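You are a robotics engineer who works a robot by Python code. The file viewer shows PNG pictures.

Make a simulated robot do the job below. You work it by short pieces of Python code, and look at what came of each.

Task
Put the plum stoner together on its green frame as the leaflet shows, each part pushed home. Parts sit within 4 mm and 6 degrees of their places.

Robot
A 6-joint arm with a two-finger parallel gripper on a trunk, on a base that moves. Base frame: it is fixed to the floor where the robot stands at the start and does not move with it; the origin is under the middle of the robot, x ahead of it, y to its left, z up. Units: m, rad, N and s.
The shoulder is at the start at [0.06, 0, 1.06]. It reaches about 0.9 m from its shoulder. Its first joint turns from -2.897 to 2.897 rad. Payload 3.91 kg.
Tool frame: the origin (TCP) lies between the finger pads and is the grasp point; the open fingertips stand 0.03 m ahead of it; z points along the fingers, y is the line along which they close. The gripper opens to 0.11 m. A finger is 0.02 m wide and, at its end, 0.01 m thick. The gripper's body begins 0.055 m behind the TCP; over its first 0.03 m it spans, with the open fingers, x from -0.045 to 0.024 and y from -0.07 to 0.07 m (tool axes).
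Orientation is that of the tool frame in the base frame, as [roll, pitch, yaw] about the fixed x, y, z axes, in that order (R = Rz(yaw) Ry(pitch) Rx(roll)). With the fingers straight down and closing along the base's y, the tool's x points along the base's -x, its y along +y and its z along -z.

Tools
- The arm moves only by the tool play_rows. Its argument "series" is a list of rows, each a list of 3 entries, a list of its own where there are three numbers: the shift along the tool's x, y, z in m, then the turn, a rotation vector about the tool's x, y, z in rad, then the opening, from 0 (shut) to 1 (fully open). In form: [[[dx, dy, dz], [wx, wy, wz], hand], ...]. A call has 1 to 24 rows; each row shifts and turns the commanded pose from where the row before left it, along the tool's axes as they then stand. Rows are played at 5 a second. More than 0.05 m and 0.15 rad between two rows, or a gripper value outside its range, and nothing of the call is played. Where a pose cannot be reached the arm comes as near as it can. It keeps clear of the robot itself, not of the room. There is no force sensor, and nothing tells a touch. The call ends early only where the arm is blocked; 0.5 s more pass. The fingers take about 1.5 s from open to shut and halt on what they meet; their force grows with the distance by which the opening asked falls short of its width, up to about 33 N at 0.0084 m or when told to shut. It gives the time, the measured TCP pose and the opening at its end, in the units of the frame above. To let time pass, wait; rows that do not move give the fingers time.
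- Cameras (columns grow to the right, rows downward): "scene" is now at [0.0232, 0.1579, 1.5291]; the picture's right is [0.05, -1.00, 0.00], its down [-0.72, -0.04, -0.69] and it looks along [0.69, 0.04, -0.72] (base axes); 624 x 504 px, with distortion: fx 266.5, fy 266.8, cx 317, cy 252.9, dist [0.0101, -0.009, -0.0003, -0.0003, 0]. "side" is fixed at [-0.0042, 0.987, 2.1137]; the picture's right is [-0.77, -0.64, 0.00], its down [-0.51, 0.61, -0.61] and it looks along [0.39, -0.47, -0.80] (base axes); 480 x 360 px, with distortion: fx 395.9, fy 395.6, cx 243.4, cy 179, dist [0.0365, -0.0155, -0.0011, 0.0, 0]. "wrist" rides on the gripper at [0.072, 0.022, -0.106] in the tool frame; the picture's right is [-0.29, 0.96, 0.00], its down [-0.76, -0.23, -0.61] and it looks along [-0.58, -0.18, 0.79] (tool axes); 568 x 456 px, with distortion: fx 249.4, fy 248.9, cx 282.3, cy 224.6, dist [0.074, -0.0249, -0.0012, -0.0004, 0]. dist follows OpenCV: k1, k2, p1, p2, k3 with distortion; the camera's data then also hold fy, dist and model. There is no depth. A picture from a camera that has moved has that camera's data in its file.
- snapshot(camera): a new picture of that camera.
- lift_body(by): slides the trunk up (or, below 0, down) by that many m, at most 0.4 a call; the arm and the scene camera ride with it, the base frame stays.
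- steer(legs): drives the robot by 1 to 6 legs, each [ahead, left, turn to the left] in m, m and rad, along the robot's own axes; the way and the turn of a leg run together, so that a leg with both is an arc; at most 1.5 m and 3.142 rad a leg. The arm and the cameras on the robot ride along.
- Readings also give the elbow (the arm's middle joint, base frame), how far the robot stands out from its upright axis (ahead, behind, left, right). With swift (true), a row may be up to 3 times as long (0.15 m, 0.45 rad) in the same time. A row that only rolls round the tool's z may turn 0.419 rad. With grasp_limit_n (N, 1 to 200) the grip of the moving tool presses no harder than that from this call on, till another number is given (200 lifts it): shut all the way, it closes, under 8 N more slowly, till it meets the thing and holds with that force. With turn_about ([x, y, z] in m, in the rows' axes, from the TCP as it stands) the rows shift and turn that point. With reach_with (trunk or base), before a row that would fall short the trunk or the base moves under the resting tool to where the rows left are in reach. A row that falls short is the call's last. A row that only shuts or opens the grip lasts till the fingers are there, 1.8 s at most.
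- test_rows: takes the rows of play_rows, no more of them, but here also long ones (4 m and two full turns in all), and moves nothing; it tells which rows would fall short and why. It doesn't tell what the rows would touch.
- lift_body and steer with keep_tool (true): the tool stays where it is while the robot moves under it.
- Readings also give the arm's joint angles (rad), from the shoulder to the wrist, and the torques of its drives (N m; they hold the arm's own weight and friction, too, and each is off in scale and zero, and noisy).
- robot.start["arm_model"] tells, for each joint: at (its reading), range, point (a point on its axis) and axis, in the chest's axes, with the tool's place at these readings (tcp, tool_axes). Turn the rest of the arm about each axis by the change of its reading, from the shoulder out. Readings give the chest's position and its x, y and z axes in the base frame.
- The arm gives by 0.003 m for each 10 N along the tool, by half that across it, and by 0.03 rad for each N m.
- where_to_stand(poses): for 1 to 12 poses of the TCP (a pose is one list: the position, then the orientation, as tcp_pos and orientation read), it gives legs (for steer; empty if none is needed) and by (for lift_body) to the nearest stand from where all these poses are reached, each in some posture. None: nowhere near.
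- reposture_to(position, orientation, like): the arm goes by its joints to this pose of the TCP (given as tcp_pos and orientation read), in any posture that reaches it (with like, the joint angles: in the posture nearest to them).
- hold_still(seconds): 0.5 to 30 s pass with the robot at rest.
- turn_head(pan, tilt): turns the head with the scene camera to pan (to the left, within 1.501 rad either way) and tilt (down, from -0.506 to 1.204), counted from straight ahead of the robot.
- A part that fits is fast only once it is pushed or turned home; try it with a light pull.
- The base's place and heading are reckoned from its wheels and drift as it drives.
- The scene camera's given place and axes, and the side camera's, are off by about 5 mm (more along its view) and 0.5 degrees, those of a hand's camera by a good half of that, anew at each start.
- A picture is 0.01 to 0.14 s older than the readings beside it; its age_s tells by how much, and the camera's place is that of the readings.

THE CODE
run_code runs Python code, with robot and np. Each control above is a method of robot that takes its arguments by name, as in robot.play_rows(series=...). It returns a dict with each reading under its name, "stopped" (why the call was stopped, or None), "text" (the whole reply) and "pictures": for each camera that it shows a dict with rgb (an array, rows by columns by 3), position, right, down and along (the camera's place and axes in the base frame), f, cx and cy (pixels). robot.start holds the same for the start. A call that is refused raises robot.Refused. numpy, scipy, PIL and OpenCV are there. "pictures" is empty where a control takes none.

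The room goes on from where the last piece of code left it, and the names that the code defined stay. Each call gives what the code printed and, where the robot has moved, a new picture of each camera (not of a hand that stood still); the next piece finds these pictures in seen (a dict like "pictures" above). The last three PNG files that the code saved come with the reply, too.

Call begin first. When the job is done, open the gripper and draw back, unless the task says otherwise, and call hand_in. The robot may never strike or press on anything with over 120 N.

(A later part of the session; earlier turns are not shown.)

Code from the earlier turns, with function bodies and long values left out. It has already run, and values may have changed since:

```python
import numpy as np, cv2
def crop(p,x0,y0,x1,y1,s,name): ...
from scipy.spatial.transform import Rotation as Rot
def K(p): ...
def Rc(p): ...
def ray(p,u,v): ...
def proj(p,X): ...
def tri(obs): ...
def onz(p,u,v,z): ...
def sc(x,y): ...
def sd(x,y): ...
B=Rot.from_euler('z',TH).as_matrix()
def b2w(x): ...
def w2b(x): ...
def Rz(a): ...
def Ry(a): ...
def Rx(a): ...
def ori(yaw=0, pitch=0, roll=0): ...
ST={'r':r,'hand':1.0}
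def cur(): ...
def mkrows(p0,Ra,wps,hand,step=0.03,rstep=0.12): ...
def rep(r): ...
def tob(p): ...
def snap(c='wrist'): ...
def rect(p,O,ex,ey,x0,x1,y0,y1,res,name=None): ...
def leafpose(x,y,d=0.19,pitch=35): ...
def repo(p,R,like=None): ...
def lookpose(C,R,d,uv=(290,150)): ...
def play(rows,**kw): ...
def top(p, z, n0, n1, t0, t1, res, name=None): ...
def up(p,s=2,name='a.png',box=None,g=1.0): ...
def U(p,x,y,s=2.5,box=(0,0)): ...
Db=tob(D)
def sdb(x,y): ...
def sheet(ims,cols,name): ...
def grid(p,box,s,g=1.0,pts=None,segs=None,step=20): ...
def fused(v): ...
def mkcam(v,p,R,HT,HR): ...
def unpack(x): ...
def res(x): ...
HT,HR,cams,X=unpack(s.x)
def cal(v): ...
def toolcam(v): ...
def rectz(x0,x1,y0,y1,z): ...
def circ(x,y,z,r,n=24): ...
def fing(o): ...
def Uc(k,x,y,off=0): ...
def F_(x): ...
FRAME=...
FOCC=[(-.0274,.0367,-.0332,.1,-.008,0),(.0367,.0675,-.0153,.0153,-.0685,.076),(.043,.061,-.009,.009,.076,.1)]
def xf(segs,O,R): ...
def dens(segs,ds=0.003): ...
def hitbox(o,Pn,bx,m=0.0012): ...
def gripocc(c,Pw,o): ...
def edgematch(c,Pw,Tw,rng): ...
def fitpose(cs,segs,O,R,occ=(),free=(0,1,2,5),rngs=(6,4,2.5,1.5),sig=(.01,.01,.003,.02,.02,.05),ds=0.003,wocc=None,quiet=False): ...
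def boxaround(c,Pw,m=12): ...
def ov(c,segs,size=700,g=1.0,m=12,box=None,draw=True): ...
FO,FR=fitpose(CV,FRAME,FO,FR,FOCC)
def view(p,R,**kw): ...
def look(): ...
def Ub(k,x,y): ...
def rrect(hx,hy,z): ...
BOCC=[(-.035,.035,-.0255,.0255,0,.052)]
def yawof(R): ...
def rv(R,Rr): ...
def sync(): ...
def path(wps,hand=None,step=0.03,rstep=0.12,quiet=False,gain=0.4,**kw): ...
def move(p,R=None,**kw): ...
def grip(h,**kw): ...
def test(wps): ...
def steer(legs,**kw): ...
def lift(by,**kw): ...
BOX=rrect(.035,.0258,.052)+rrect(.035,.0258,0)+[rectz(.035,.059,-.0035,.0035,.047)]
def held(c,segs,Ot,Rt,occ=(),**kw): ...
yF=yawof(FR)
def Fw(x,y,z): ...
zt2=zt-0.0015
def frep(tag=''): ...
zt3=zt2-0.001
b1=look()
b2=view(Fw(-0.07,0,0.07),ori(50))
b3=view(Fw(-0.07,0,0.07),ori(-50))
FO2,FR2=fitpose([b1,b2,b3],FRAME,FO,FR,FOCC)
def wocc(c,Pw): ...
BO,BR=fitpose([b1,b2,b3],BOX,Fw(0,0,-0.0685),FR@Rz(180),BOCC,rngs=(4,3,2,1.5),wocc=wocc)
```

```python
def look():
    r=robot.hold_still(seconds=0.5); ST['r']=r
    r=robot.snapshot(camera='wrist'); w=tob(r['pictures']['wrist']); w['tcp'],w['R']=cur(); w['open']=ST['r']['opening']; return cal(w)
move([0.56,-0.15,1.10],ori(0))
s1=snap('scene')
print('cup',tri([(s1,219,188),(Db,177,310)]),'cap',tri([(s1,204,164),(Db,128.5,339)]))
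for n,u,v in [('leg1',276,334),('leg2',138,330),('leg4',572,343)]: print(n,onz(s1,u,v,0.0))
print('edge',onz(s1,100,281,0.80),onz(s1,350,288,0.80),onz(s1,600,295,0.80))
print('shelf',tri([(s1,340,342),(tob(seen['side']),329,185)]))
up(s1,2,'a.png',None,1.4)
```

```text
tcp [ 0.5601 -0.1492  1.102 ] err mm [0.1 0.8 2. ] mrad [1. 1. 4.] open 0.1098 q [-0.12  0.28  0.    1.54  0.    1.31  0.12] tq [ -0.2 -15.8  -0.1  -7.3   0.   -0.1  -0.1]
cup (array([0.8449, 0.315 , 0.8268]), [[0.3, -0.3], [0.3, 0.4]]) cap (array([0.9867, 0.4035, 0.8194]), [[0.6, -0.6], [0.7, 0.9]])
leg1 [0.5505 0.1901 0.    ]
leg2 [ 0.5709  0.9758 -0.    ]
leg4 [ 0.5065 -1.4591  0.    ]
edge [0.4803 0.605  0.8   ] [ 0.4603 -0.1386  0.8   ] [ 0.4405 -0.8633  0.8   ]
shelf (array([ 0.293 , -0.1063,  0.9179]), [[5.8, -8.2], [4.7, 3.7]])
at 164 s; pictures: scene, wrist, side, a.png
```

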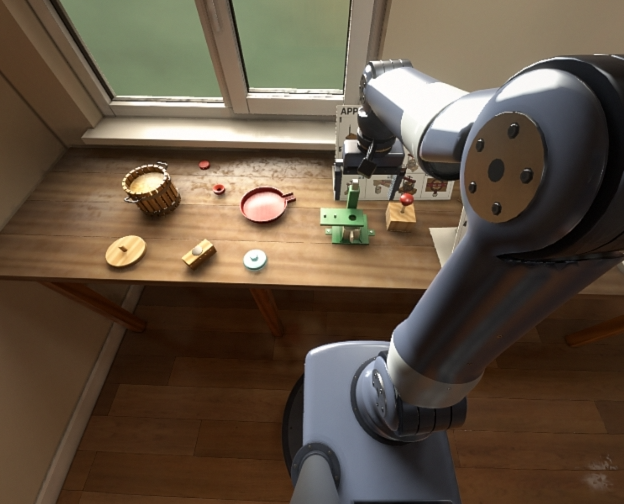

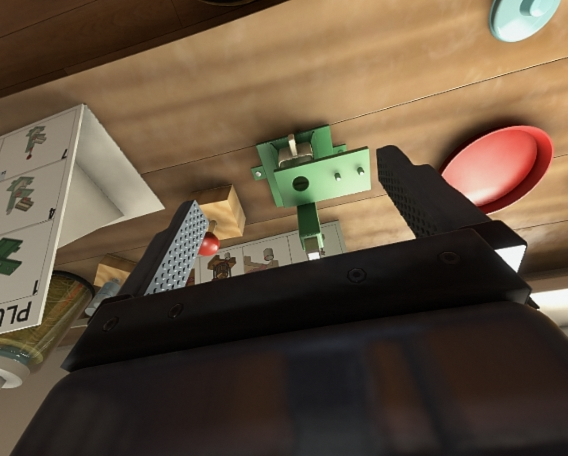

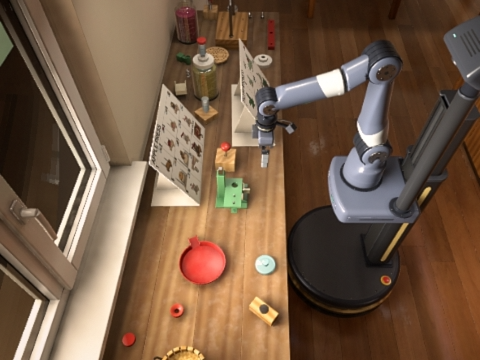

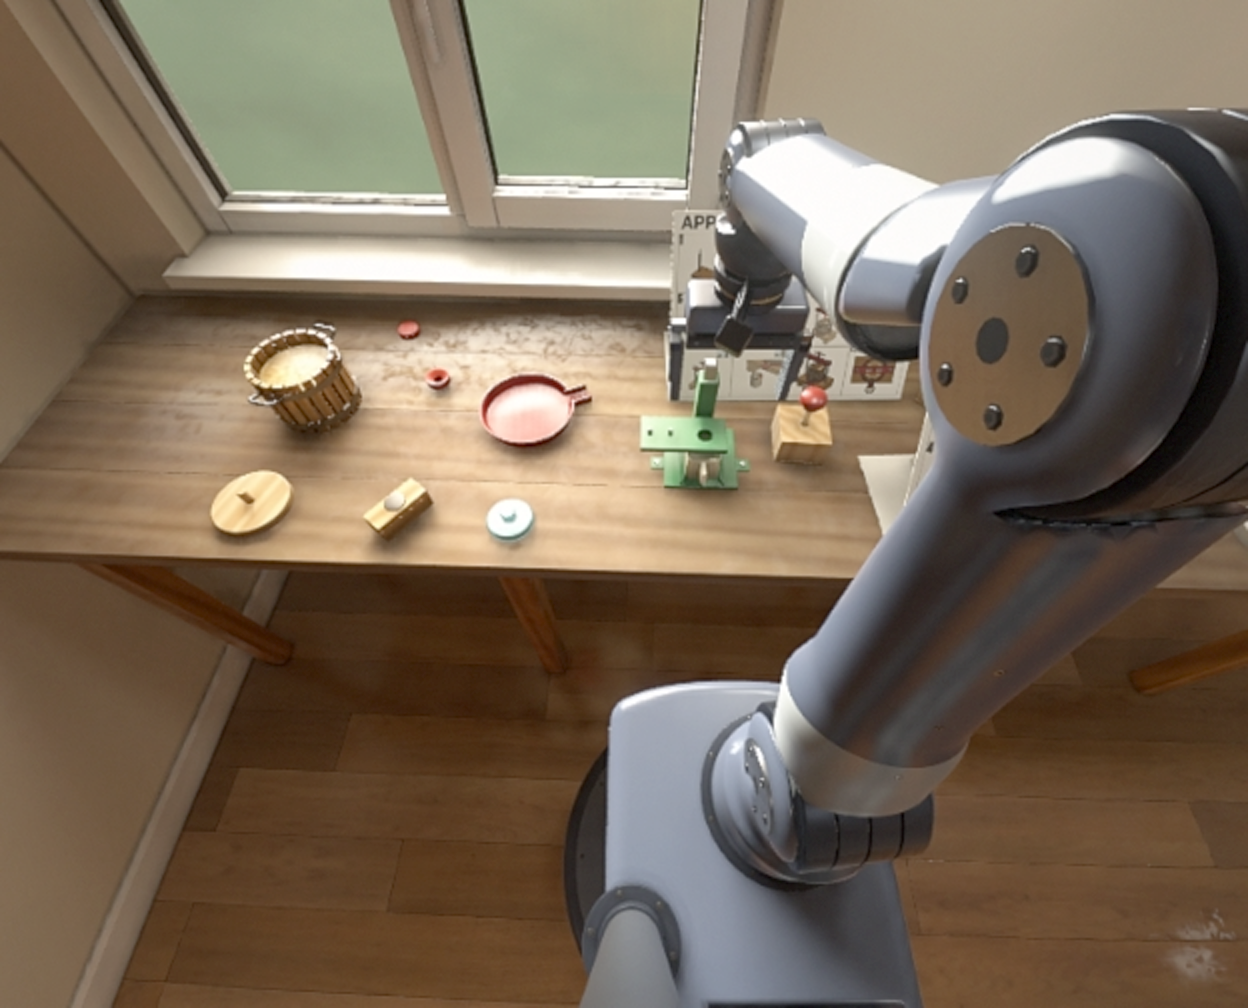

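```python
steer([[0.0,0.30,0],[0.06,0,0]])
Cc=np.array([0.845,0.315,0.82])
test([([0.80,0.30,0.97],ori(0)),([0.845,0.315,0.84],ori(0))])
c1=view([0.80,0.30,0.97],ori(0))
c2=view([0.83,0.31,0.93],ori(60))
c3=view([0.83,0.31,0.93],ori(-60))
cs=(c1,c2,c3)
bb=Cc+np.array([[a,b,c] for a in(-.03,.03) for b in(-.03,.03) for c in (-.02,.02)])
BB=[boxaround(c,bb,0) for c in cs]; print(BB)
sheet([grid(c,bx,6) for c,bx in zip(cs,BB)],3,'a.png'); up(c1,2,'b.png',(0,0,568,300))
```

```text
robot n,t [0.1684 0.1022] hd 0.010000000000000009 stop None tcp [0.6178 0.1572 1.1003]
every row is in reach
tcp [0.7971 0.2979 0.9685] err mm [-2.9 -2.1 -1.5] mrad [ 1. -1. -0.] open 0.1098 q [-0.31  0.97  0.    0.87  0.    1.3   0.32] tq [  0.3 -30.   -0.2  -7.6   0.2  -0.1  -0.1]
tcp [0.8305 0.3102 0.9314] err mm [0.5 0.2 1.4] mrad [0. 1. 6.] open 0.1098 q [-0.31  1.12  0.    0.69  0.    1.33 -0.73] tq [  0.  -32.6  -0.2  -7.6  -0.    0.   -0. ]
tcp [0.8295 0.3105 0.9301] err mm [-0.5  0.5  0.1] mrad [-3.  6.  6.] open 0.1098 q [-0.32  1.13  0.    0.69  0.    1.33  1.37] tq [  0.2 -32.7  -0.1  -7.4   0.   -0.1  -0.1]
[(275, 123, 346, 204), (225, 99, 326, 208), (259, 87, 354, 189)]
at 178 s; pictures: scene, wrist, side, a.png, b.png
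```

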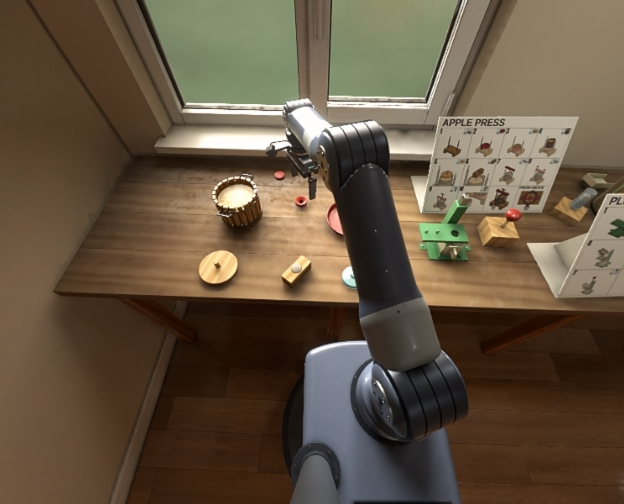

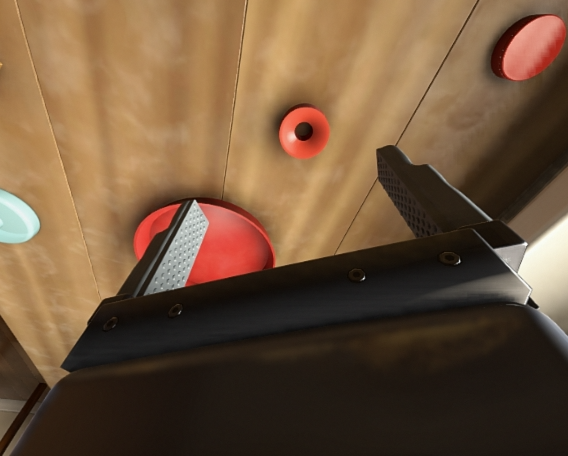

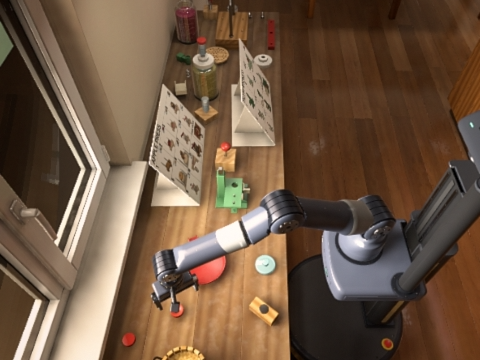

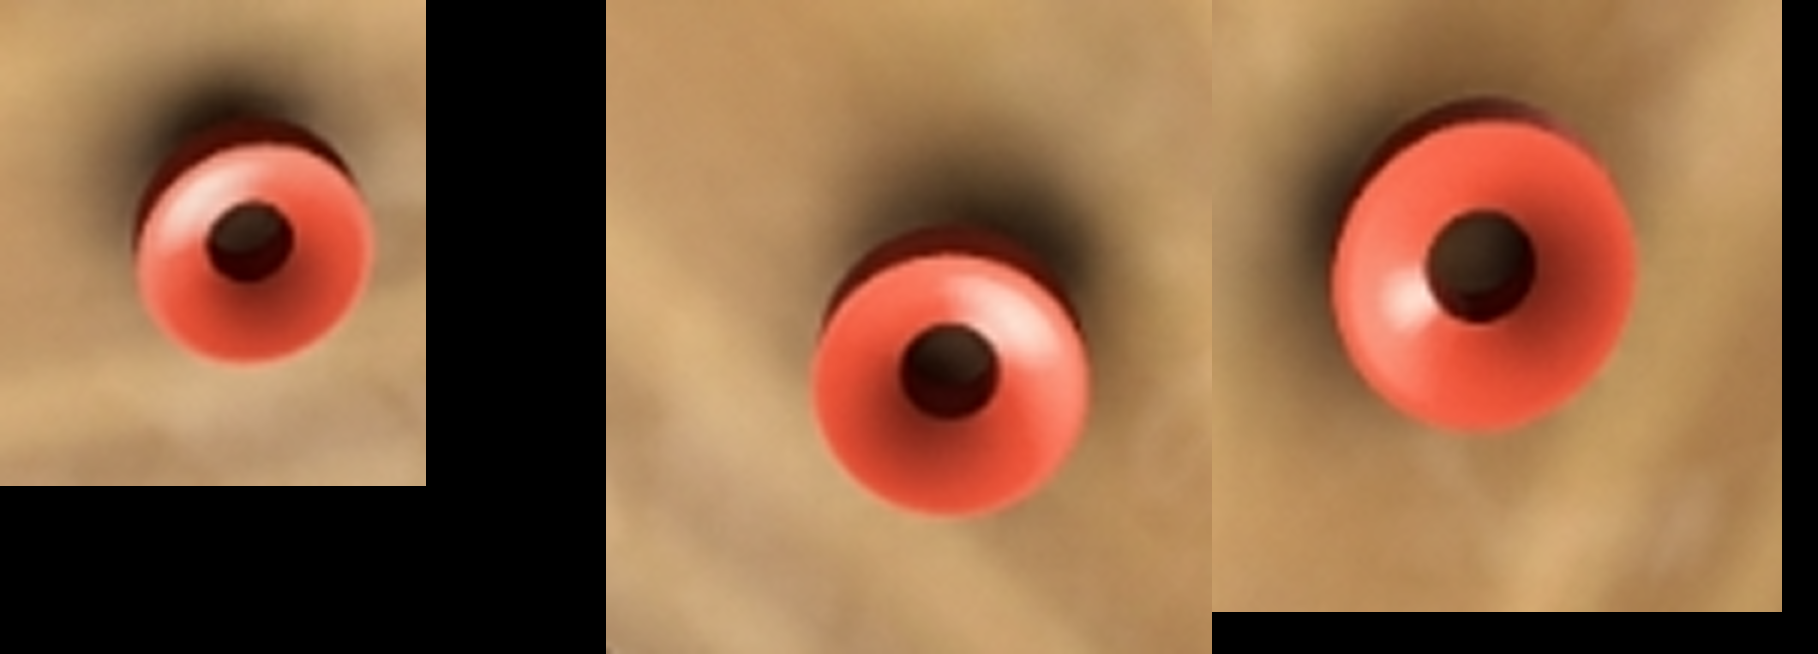

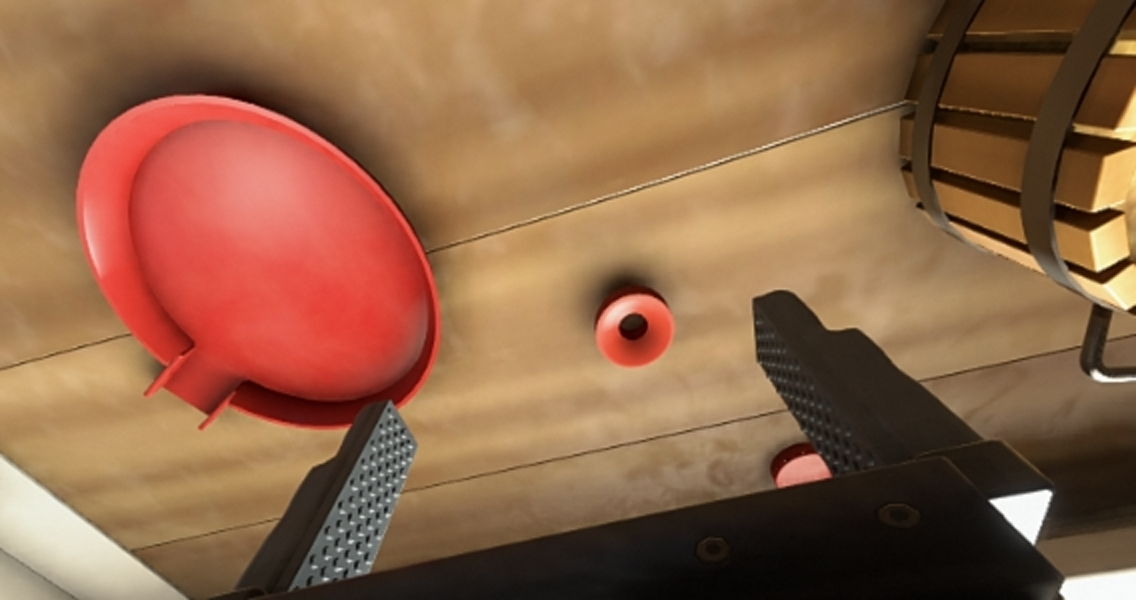

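```python
def Ub(k,x,y): return U(cs[k],x-606*k,y,6,BB[k])
rim,e=tri([Ub(0,255,255),Ub(1,951,386),Ub(2,1484,278)]); print(rim,e)
print(tri([Ub(0,250,241),Ub(1,950,371),Ub(2,1481,266)]))
for rr in (0.019,0.020,0.021):
    CO,_=fitpose(cs,[circ(0,0,0,rr,40)],rim,np.eye(3),free=(0,1,2),rngs=(2.5,1.5))
CO,_=fitpose(cs,[circ(0,0,0,.02,40)],rim,np.eye(3),free=(0,1,2),rngs=(2.5,1.5))
sheet([ov(c,xf([circ(0,0,0,.02,40),circ(0,0,-.014,.02,40),circ(0,0,0.8-CO[2],.012,40)],CO,np.eye(3)),500) for c in cs],3,'a.png')
def findframe(views,wide=True):
    global FO,FR,yF
    FO,FR=fitpose(views,FRAME,FO,FR,FOCC,rngs=(10,7,4,2.5,1.5) if wide else (4,2.5,1.5),sig=(.03,.03,.003,.02,.02,.05)); yF=yawof(FR)
    for c in views: fitpose([c],FRAME,FO,FR,FOCC,rngs=(3,2,1.5))
move([0.78,0.25,1.06],ori(0))
f1=view([0.645,-0.125,1.05],ori(0))
f2=view([0.645,-0.125,1.05],ori(-70))
f3=view([0.655,-0.13,1.05],ori(60))
findframe([f1,f2,f3])
sheet([ov(c,xf(FRAME,FO,FR),500) for c in (f1,f2,f3)],3,'b.png')
```

```text
[0.8445 0.3219 0.8227] [[0.3, -0.3], [-0.1, -0.1], [0.1, 0.5]]
(array([0.8445, 0.3218, 0.817 ]), [[0.4, -0.2], [-0.0, -0.3], [0.1, 0.5]])
fit [0.8428 0.3217 0.8288] rot [0. 0. 0.] n 115 med 0.49
fit [0.8439 0.3216 0.8262] rot [0. 0. 0.] n 123 med 0.32
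fit [0.8445 0.3217 0.8242] rot [0. 0. 0.] n 123 med 0.26
fit [0.8439 0.3216 0.8262] rot [0. 0. 0.] n 123 med 0.32
tcp [0.78   0.2496 1.0611] err mm [ 0.  -0.4  1.1] mrad [ 4. -3. -0.] open 0.1098 q [-0.24  0.79  0.    0.91  0.    1.44  0.25] tq [  0.3 -26.6  -0.   -8.2   0.    0.   -0.1]
tcp [ 0.6453 -0.1252  1.0487] err mm [ 0.3 -0.2 -1.3] mrad [ 4. -4. -3.] open 0.1098 q [ 0.52  0.55  0.    1.34  0.    1.25 -0.51] tq [ -0.2 -21.2  -0.1  -7.1   0.   -0.1  -0.1]
tcp [ 0.644  -0.1245  1.0504] err mm [-1.   0.5  0.4] mrad [ 0. -6. -2.] open 0.1098 q [0.52 0.55 0.   1.34 0.   1.25 0.71] tq [  0.3 -21.1  -0.1  -7.7   0.1   0.1  -0.1]
tcp [ 0.6563 -0.1304  1.0485] err mm [ 1.3 -0.4 -1.5] mrad [-1.  8.  4.] open 0.1098 q [ 0.52  0.58  0.    1.29 -0.    1.27 -1.56] tq [  0.2 -22.5  -0.1  -7.6  -0.   -0.1  -0. ]
fit [ 0.6653 -0.1492  0.876 ] rot [ 0.    0.   -1.72] n 824 med 0.25
fit [ 0.6653 -0.1485  0.8761] rot [ 0.    0.   -1.69] n 288 med 0.23
fit [ 0.6649 -0.1493  0.8764] rot [ 0.    0.   -1.79] n 253 med 0.24
fit [ 0.6656 -0.1495  0.8759] rot [ 0.    0.   -1.75] n 289 med 0.25
at 192 s; pictures: scene, wrist, side, a.png, b.png
```

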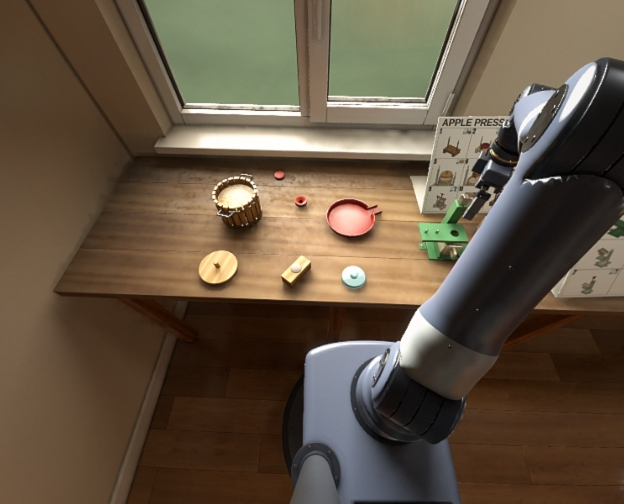

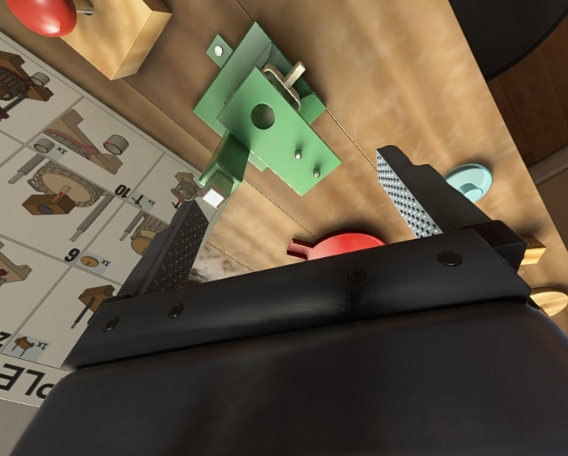

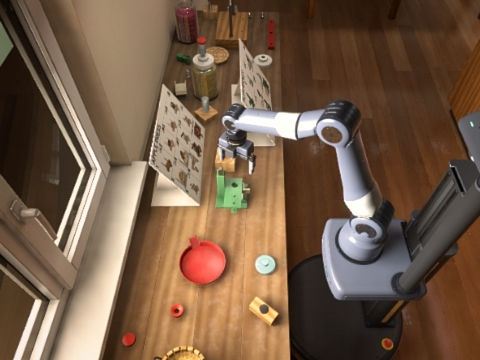

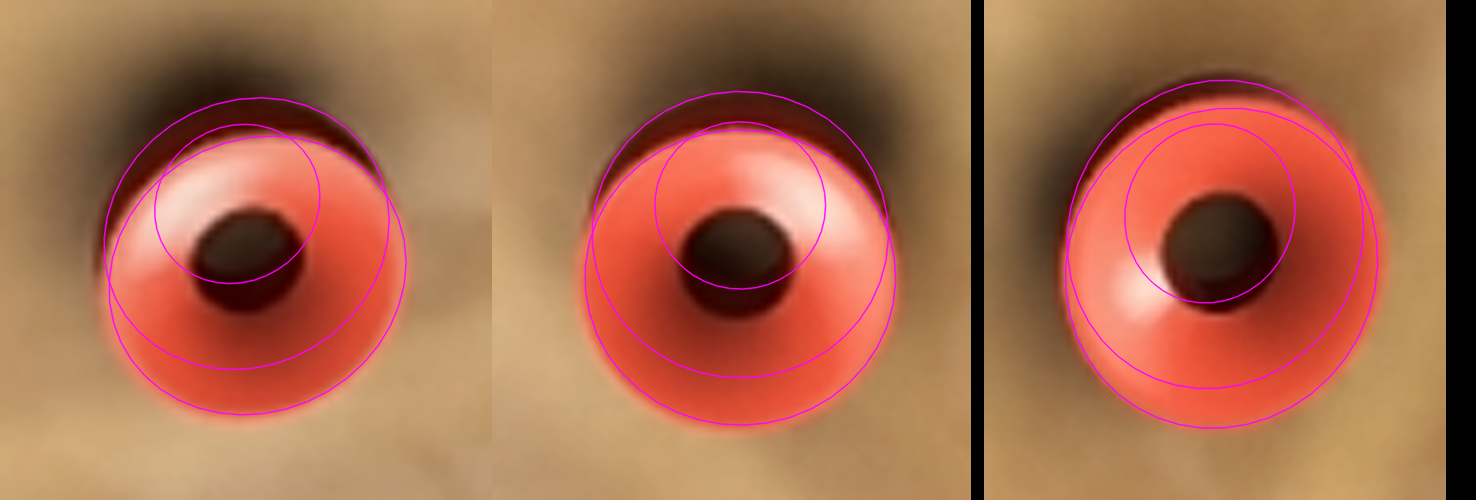

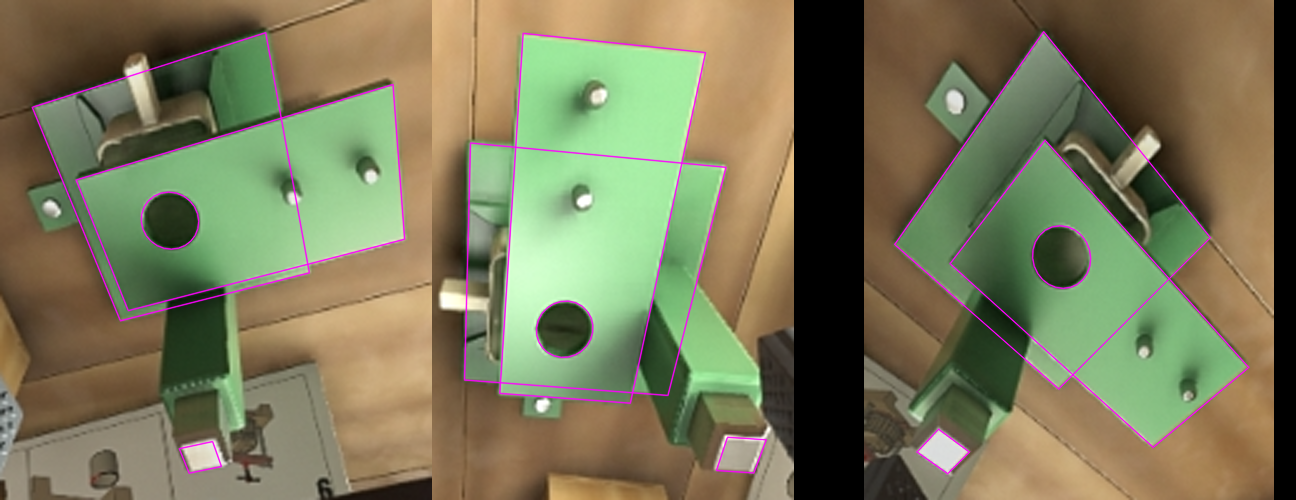

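```python
CO=np.array([0.8445,0.3218,0.823])
Rg=ori(0,15); tip=CO+[0.001,0,-0.0095]; pgc=tip-Rg[:,2]*0.03
move([0.72,0.10,1.06],ori(0,5))
move(pgc+[0,0,0.06],Rg,hand=0.62)
move(pgc+[0,0,0.025],Rg,step=0.015)
c4=look()
CUP=[circ(0,0,0,.021,40)]
CO2,_=fitpose([c4],CUP,CO,np.eye(3),free=(0,1),rngs=(3,2,1.5))
move(pgc,Rg,step=0.008)
c5=look()
CO3,_=fitpose([c5],CUP,CO,np.eye(3),free=(0,1),rngs=(3,2,1.5))
sheet([ov(c,xf(CUP,CO,np.eye(3)),600,m=30) for c in (c4,c5)],2,'a.png')
```

```text
tcp [0.7205 0.1015 1.0584] err mm [ 0.5  1.5 -1.6] mrad [-1. -1.  1.] open 0.1098 q [ 0.02  0.54  0.    1.33  0.    1.18 -0.01] tq [  0.3 -21.3  -0.4  -7.6   0.1  -0.2  -0.1]
tcp [0.8365 0.3225 0.9025] err mm [-1.2  0.7  0. ] mrad [ 1. -0. -6.] open 0.0688 q [-0.36  1.05  0.    0.95 -0.12  0.9   0.44] tq [  0.5 -30.6   0.1  -7.8   0.   -0.2  -0.1]
tcp [0.8389 0.3216 0.8681] err mm [ 1.1 -0.2  0.6] mrad [ 1. -1. -6.] open 0.0688 q [-0.36  1.11  0.    0.95 -0.13  0.84  0.44] tq [  0.2 -32.1  -0.1  -6.8   0.   -0.3  -0.1]
fit [0.8453 0.3224 0.823 ] rot [0. 0. 0.] n 42 med 0.16
tcp [0.8383 0.3197 0.8421] err mm [ 0.6 -2.1 -0.4] mrad [ 1. -1.  4.] open 0.0688 q [-0.36  1.15  0.    0.95 -0.13  0.8   0.44] tq [ -0.  -32.5  -0.2  -6.6   0.   -0.3  -0.1]
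fit [0.8454 0.322  0.823 ] rot [0. 0. 0.] n 42 med 0.19
at 201 s; pictures: scene, wrist, side, a.png
```

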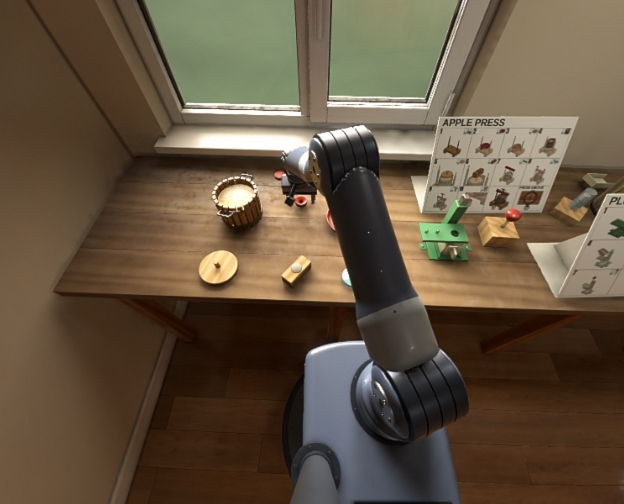

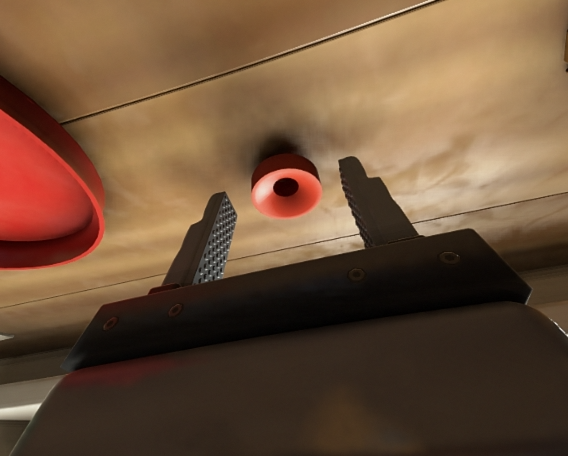

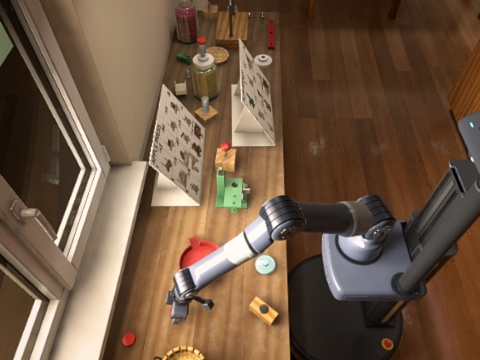

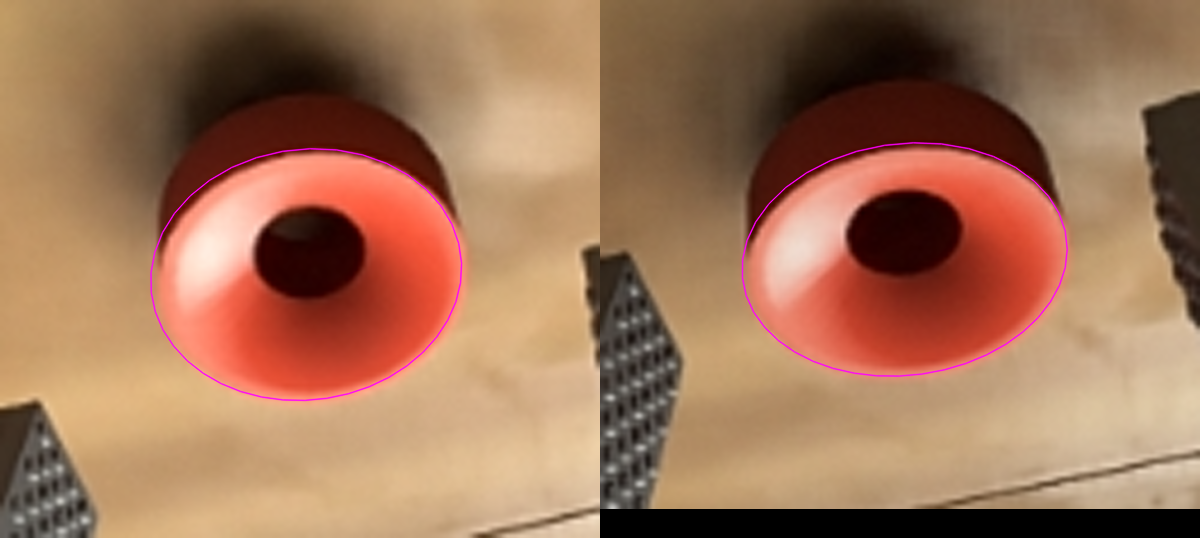

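```python
grip(0,grasp_limit_n=25)
g0=look()
move(pgc+[0,0,0.06],Rg,step=0.012)
g1=look()
COt=c5['R'].T@(CO3-c5['tcp']); CRt=Rg.T
print(COt)
CUP2=[circ(0,0,0,.021,60),circ(0,0,-.0065,.0082,30)]
t0=toolcam(g0); t1=toolcam(g1)
# move only within the horizontal plane of the grasp pose
def wcam(c,R): 
    t=mkcam(c,np.zeros(3),R,HT,HR); t['open']=c['open']; return t
for g in (g0,g1): Oc,_=fitpose([wcam(g,Rg)],CUP,Rg@COt,np.eye(3),free=(0,1),rngs=(3,2,1.5))
sheet([ov(wcam(g,Rg),xf(CUP2+[circ(0,0,-.014,.021,40)],Oc,np.eye(3)),600,m=20) for g in (g0,g1)],2,'a.png')
```

```text
opening 0.0388
tcp [0.8401 0.3218 0.903 ] err mm [ 2.3 -0.   0.5] mrad [-3.  1.  5.] open 0.0386 q [-0.36  1.06  0.    0.94 -0.12  0.91  0.43] tq [ -0.1 -30.6  -0.2  -7.4  -0.1  -0.3  -0. ]
[-0.001   0.0018  0.0208]
fit [ 0.0066 -0.0001 -0.0199] rot [0. 0. 0.] n 29 med 0.2
fit [ 0.0075  0.0001 -0.0199] rot [0. 0. 0.] n 29 med 0.24
at 206 s; pictures: scene, wrist, side, a.png
```

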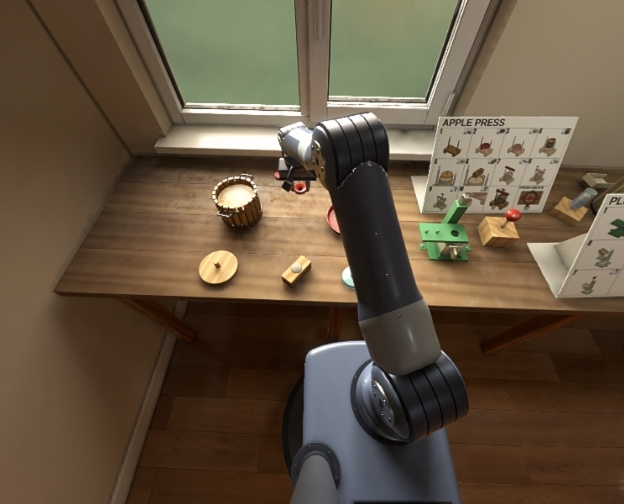

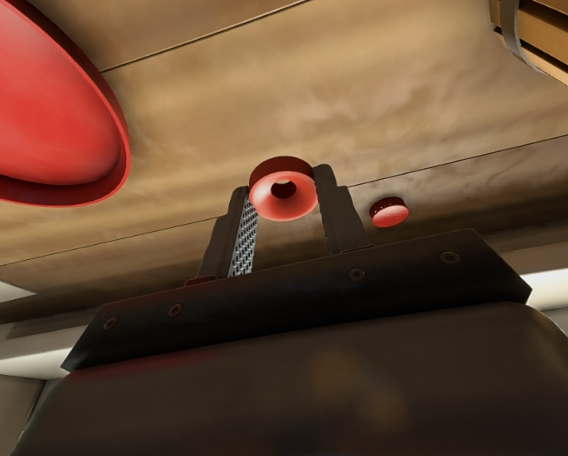

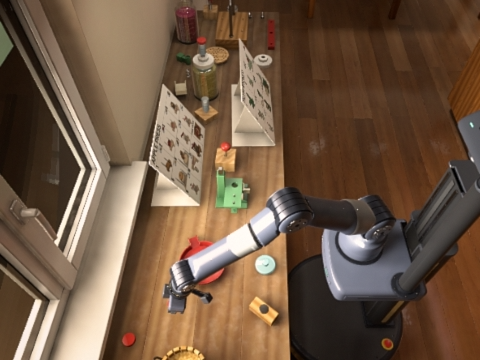

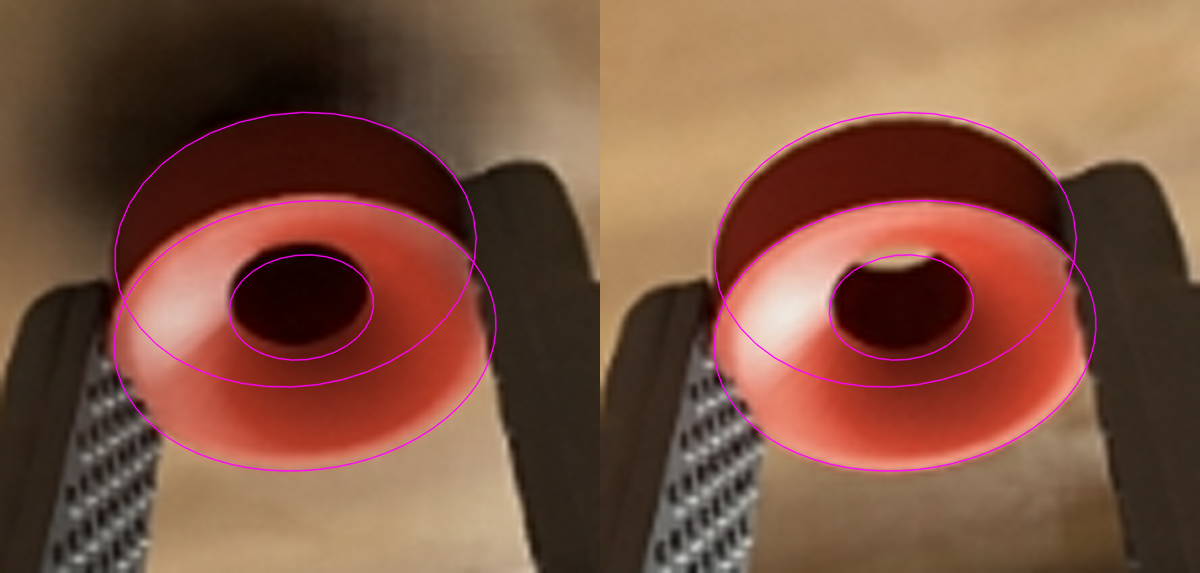

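```python
offc=np.array([0.0071,0,-0.0199])
path([([0.75,0.22,1.0],Rg),([0.62,-0.05,1.0],Rg),(Fw(-0.03,0,0.08)-offc,Rg)])
move(Fw(0,0,0.06)-offc,Rg,step=0.012)
g2=look(); O2,R2=fitpose([g2],FRAME,FO,FR,FOCC,rngs=(4,2.5,1.5),free=(0,1,5))
move(Fw(0,0,0.036)-offc,Rg,step=0.01)
g3=look(); O3,R3=fitpose([g3],FRAME,FO,FR,FOCC,rngs=(4,2.5,1.5),free=(0,1,5))
for g,O_ in ((g2,O2),(g3,O3)): print('cup rel',g['tcp']+g['R']@Rg.T@offc-O_)
sheet([ov(g,xf(FRAME[:2],O_,FR)+xf(CUP,g['tcp']+g['R']@Rg.T@offc,np.eye(3)),750,m=20) for g,O_ in ((g2,O2),(g3,O3))],2,'a.png')
```

```text
tcp [ 0.6255 -0.1496  0.9737] err mm [-2.8 -1.2 -2.2] mrad [ 1.  1. -3.] open 0.0386 q [ 0.65  0.56  0.    1.61  0.22  0.77 -0.78] tq [ -0.3 -21.2  -0.1  -7.1   0.1  -0.2  -0.1]
tcp [ 0.6579 -0.1513  0.9565] err mm [-0.3 -2.1  0.6] mrad [ 1. -1. -3.] open 0.0386 q [ 0.61  0.65  0.    1.53  0.22  0.76 -0.74] tq [  0.4 -21.9  -0.4  -6.    0.2  -0.2  -0.1]
fit [ 0.6652 -0.1491  0.876 ] rot [ 0.    0.   -1.61] n 233 med 0.24
tcp [ 0.6587 -0.1503  0.9338] err mm [ 0.5 -1.   1.9] mrad [ 1. -0.  5.] open 0.0386 q [ 0.61  0.69  0.    1.54  0.23  0.7  -0.76] tq [ -0.  -23.8  -0.2  -6.3   0.2  -0.2  -0.1]
fit [ 0.6658 -0.149   0.876 ] rot [ 0.    0.   -1.76] n 212 med 0.25
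cup rel [ 0.0003 -0.0028  0.0595]
cup rel [ 0.0006 -0.0013  0.0372]
at 214 s; pictures: scene, wrist, side, a.png
```

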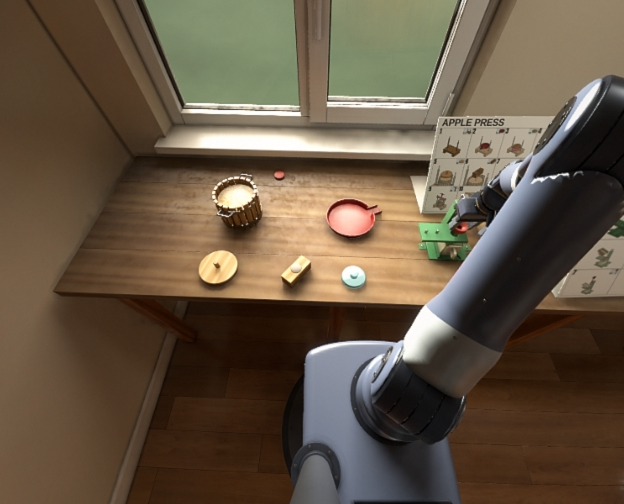

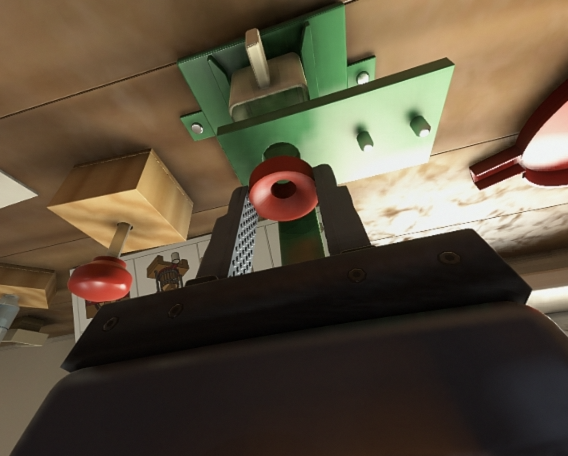

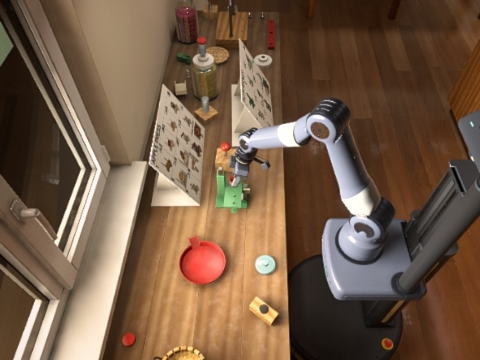

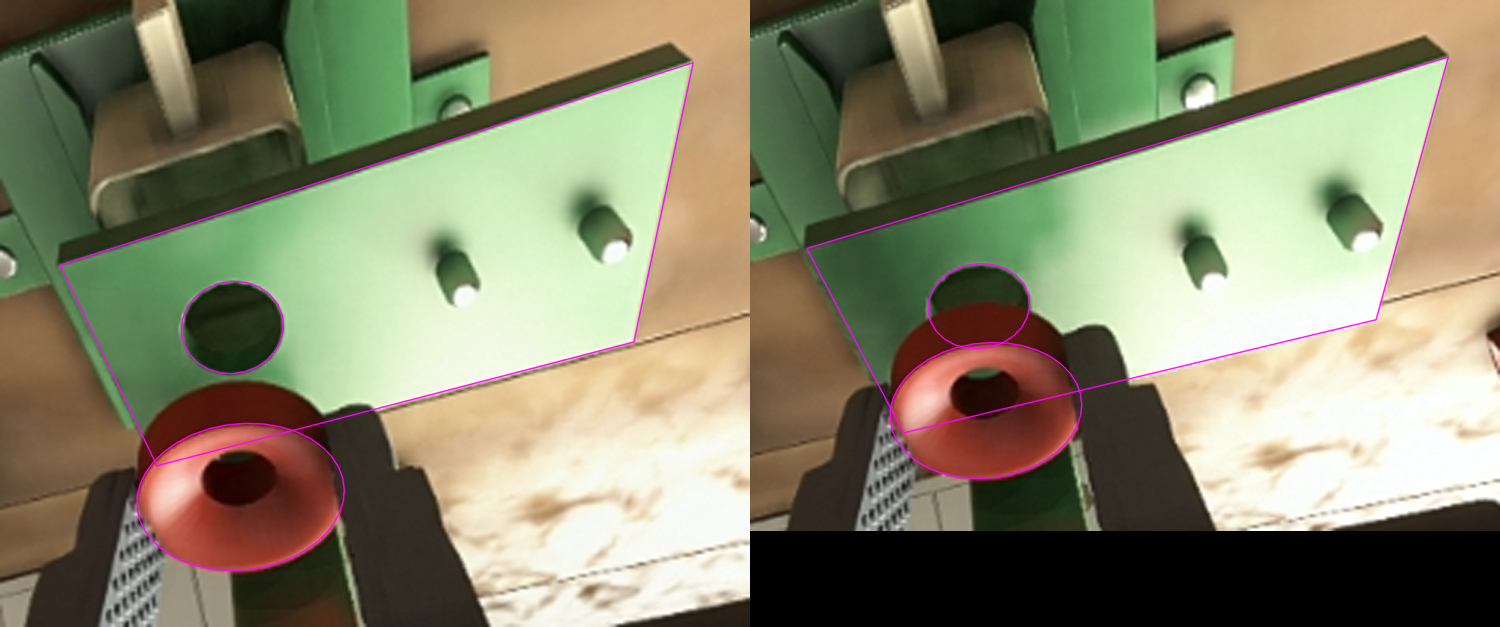

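```python
AM=robot.start['arm_model']
def fk(q,chestp=None,chestR=None):
    pts=np.array(AM['point'],float); ax=np.array(AM['axis'],float); tcp=np.array(AM['tcp'],float); Rt=np.array(AM['tool_axes'],float).T
    for i in range(7):
        if i==2: continue
        a=ax[i]/np.linalg.norm(ax[i]); M=Rot.from_rotvec(a*(q[i]-AM['at'][i])).as_matrix(); c=pts[i].copy()
        pts[i+1:]=(pts[i+1:]-c)@M.T+c; ax[i+1:]=ax[i+1:]@M.T; tcp=M@(tcp-c)+c; Rt=M@Rt
    if chestp is None:
        r=ST['r']; chestp=w2b(r['chest position']); chestR=B.T@np.array(r['chest axes']).T
    return pts@chestR.T+chestp,ax@chestR.T,chestR@tcp+chestp,chestR@Rt
def tare(): ST['tq0']=np.array(ST['r']['joint torques'])
def force(lever=0.025):
    r=ST['r']; pts,ax,tcp,Rt=fk(r['joint angles']); c=tcp+Rt[:,2]*lever
    J=np.cross(ax,c-pts); w=np.array([1/.4,1/.7,0,1/.4,1/.12,1/.12,1/.1])
    return -np.linalg.lstsq(J*w[:,None],(np.array(r['joint torques'])-ST['tq0'])*w,rcond=None)[0]  # force on the hand
print(fk(ST['r']['joint angles'])[2],cur()[0])
def vsync(g,O_,k=0.8):
    p,R=ST['cmd']; ST['cmd']=(p+k*(g['tcp']-O_+FO-p),R)
def press(fn,zs,R,off,fmax=15,step=0.002):
    for z in zs:
        r=move(fn(z)-off,R,step=step,gain=0,quiet=True); F=force()
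        print('cmd %.1f'%(z*1000),'at',np.round(FR.T@(cur()[0]+off-FO)*1000,1),'F',np.round(F,1),'open',r['opening'])
        if r.get('bad') or np.linalg.norm(F)>fmax: break
vsync(g3,O3)
move(Fw(0,0,0.027)-offc,Rg,step=0.004,gain=0.1); tare()
press(lambda z:Fw(0,0,z),[.024,.022,.020,.018,.016,.014,.012,.010],Rg,offc,fmax=12)
g4=look(); up(g4,4,'a.png',(180,80,420,270),1.2)
```

```text
[ 0.6599 -0.1511  0.9322] [ 0.6587 -0.1503  0.9338]
tcp [ 0.6588 -0.1484  0.922 ] err mm [ 0.6  0.8 -0.9] mrad [ 1. -0.  3.] open 0.0386 q [ 0.61  0.71  0.    1.55  0.24  0.68 -0.77] tq [ -0.4 -22.9   0.2  -6.3   0.2  -0.3  -0.1]
cmd 24.0 at [-0.7  3.  24.5] F [ 0.5  0.1 -0.2] open 0.0386
cmd 22.0 at [-0.   1.9 23.4] F [ 1.2  0.1 -1.3] open 0.0386
cmd 20.0 at [ 0.6  0.8 19.3] F [0.4 0.  0.2] open 0.0386
cmd 18.0 at [ 0.8  1.  17.4] F [ 2.   0.1 -2.4] open 0.0386
cmd 16.0 at [ 0.6  1.3 15.5] F [ 1.4  0.  -0.9] open 0.0386
cmd 14.0 at [-0.1  0.1 13.7] F [ 0.9  0.3 -0.1] open 0.0386
cmd 12.0 at [ 0.1 -0.4 13.1] F [ 1.3 -1.1  1.1] open 0.0386
cmd 10.0 at [ 0.2 -0.6 13.1] F [-0.6 -0.7 12.3] open 0.0386
at 221 s; pictures: scene, wrist, side, a.png
```

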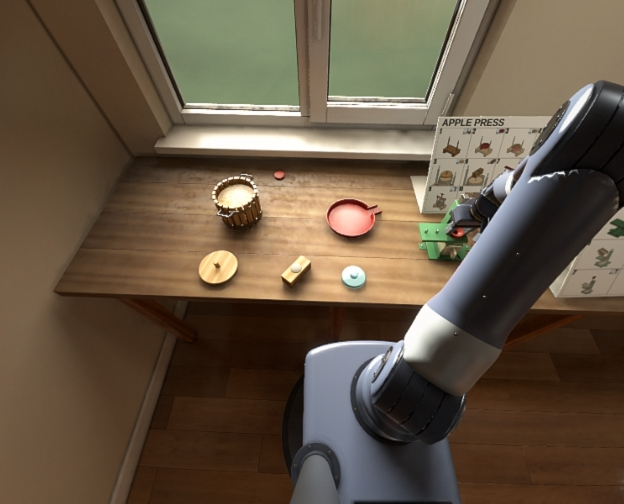

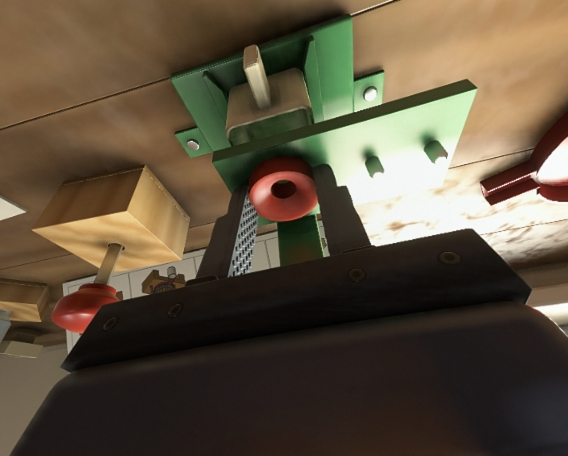

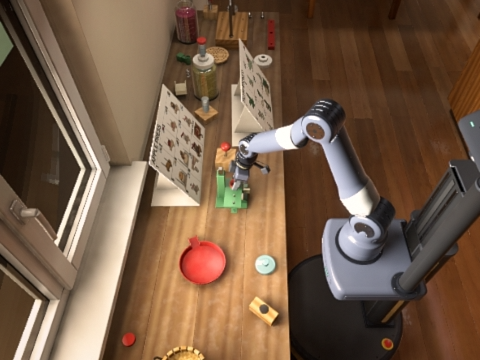

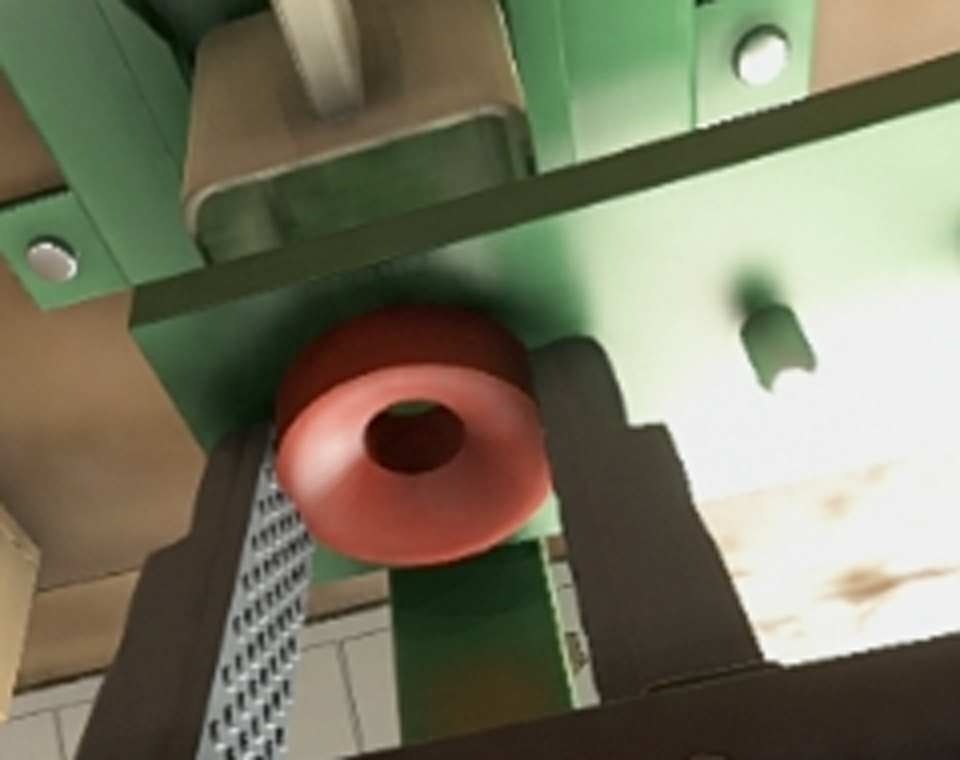

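```python
press(lambda z:Fw(0,0,z),[.008,.0065],Rg,offc,fmax=22)
press(lambda z:Fw(0,0,z),[.013,.0145,.016],Rg,offc,fmax=6)
```

```text
cmd 8.0 at [ 0.1 -0.5 13.1] F [ 1.6 -1.4 16.5] open 0.0386
cmd 6.5 at [ 0.1 -0.5 13.1] F [-1.8  0.3 20.3] open 0.0386
cmd 13.0 at [ 0.2 -0.6 13.1] F [ 4.7 -1.6 -0.5] open 0.0386
cmd 14.5 at [ 0.2 -0.6 13.1] F [ 5.7 -2.4 -6.8] open 0.0386
at 224 s; pictures: scene, wrist, side
```

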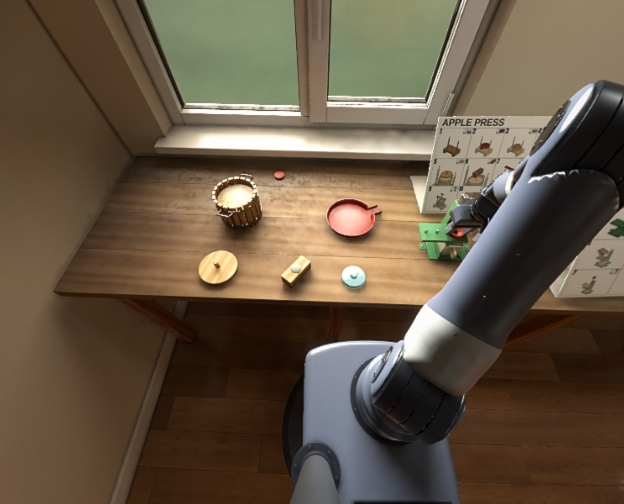

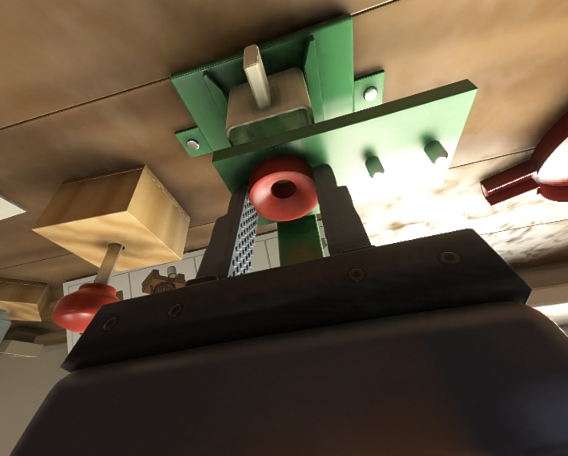

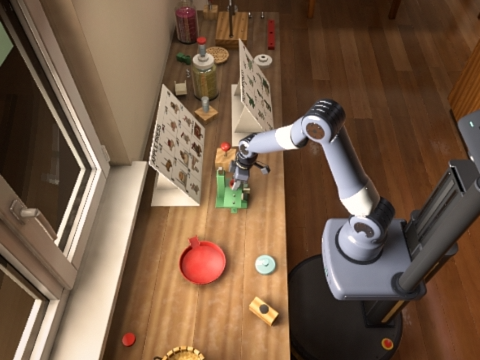

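```python
press(lambda z:Fw(0,0,z),[.012],Rg,offc)
grip(0.55)
move(Fw(-0.01,0,0.06)-offc,Rg,step=0.012)
move([0.63,-0.13,1.05],ori(0),hand=1.0)
f1=look(); f2=view([0.645,-0.125,1.05],ori(-70))
FRAME0=FRAME; FRAME=[FRAME0[0],circ(0,0,.014,.021),FRAME0[2],FRAME0[3]]
O_,R_=fitpose([f1,f2],[FRAME0[0],FRAME0[2],FRAME0[3]],FO,FR,FOCC,rngs=(3,2,1.5))
Oc,_=fitpose([f1,f2],CUP,O_+[0,0,.014],np.eye(3),free=(0,1,2),rngs=(3,2,1.5)); print('cup in frame',Oc-O_)
sheet([ov(c,xf(FRAME,O_,R_),600) for c in (f1,f2)],2,'a.png')
```

```text
cmd 12.0 at [ 0.3 -0.5 13.1] F [ 0.9 -3.8  4.4] open 0.0386
opening 0.0606
tcp [ 0.6471 -0.1474  0.9562] err mm [-1.2  1.5  0.3] mrad [-2. -4. -2.] open 0.0605 q [ 0.62  0.62  0.    1.57  0.22  0.74 -0.76] tq [ -0.1 -21.3  -0.   -6.8   0.2  -0.3  -0. ]
tcp [ 0.6308 -0.1282  1.0479] err mm [ 0.8  1.8 -2.1] mrad [ 3. -1. -0.] open 0.1096 q [ 0.54  0.53  0.    1.38  0.    1.24 -0.53] tq [  0.2 -21.   -0.1  -7.4   0.   -0.1  -0.1]
tcp [ 0.6448 -0.1244  1.0509] err mm [-0.2  0.6  0.9] mrad [2. 7. 6.] open 0.1096 q [0.52 0.56 0.   1.33 0.   1.26 0.71] tq [  0.4 -22.2  -0.2  -7.4   0.1   0.1  -0.1]
fit [ 0.6643 -0.1482  0.878 ] rot [ 0.    0.   -1.65] n 494 med 0.3
fit [ 0.6642 -0.1477  0.8925] rot [0. 0. 0.] n 83 med 0.24
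cup in frame [-0.      0.0005  0.0145]
at 233 s; pictures: scene, wrist, side, a.png
```

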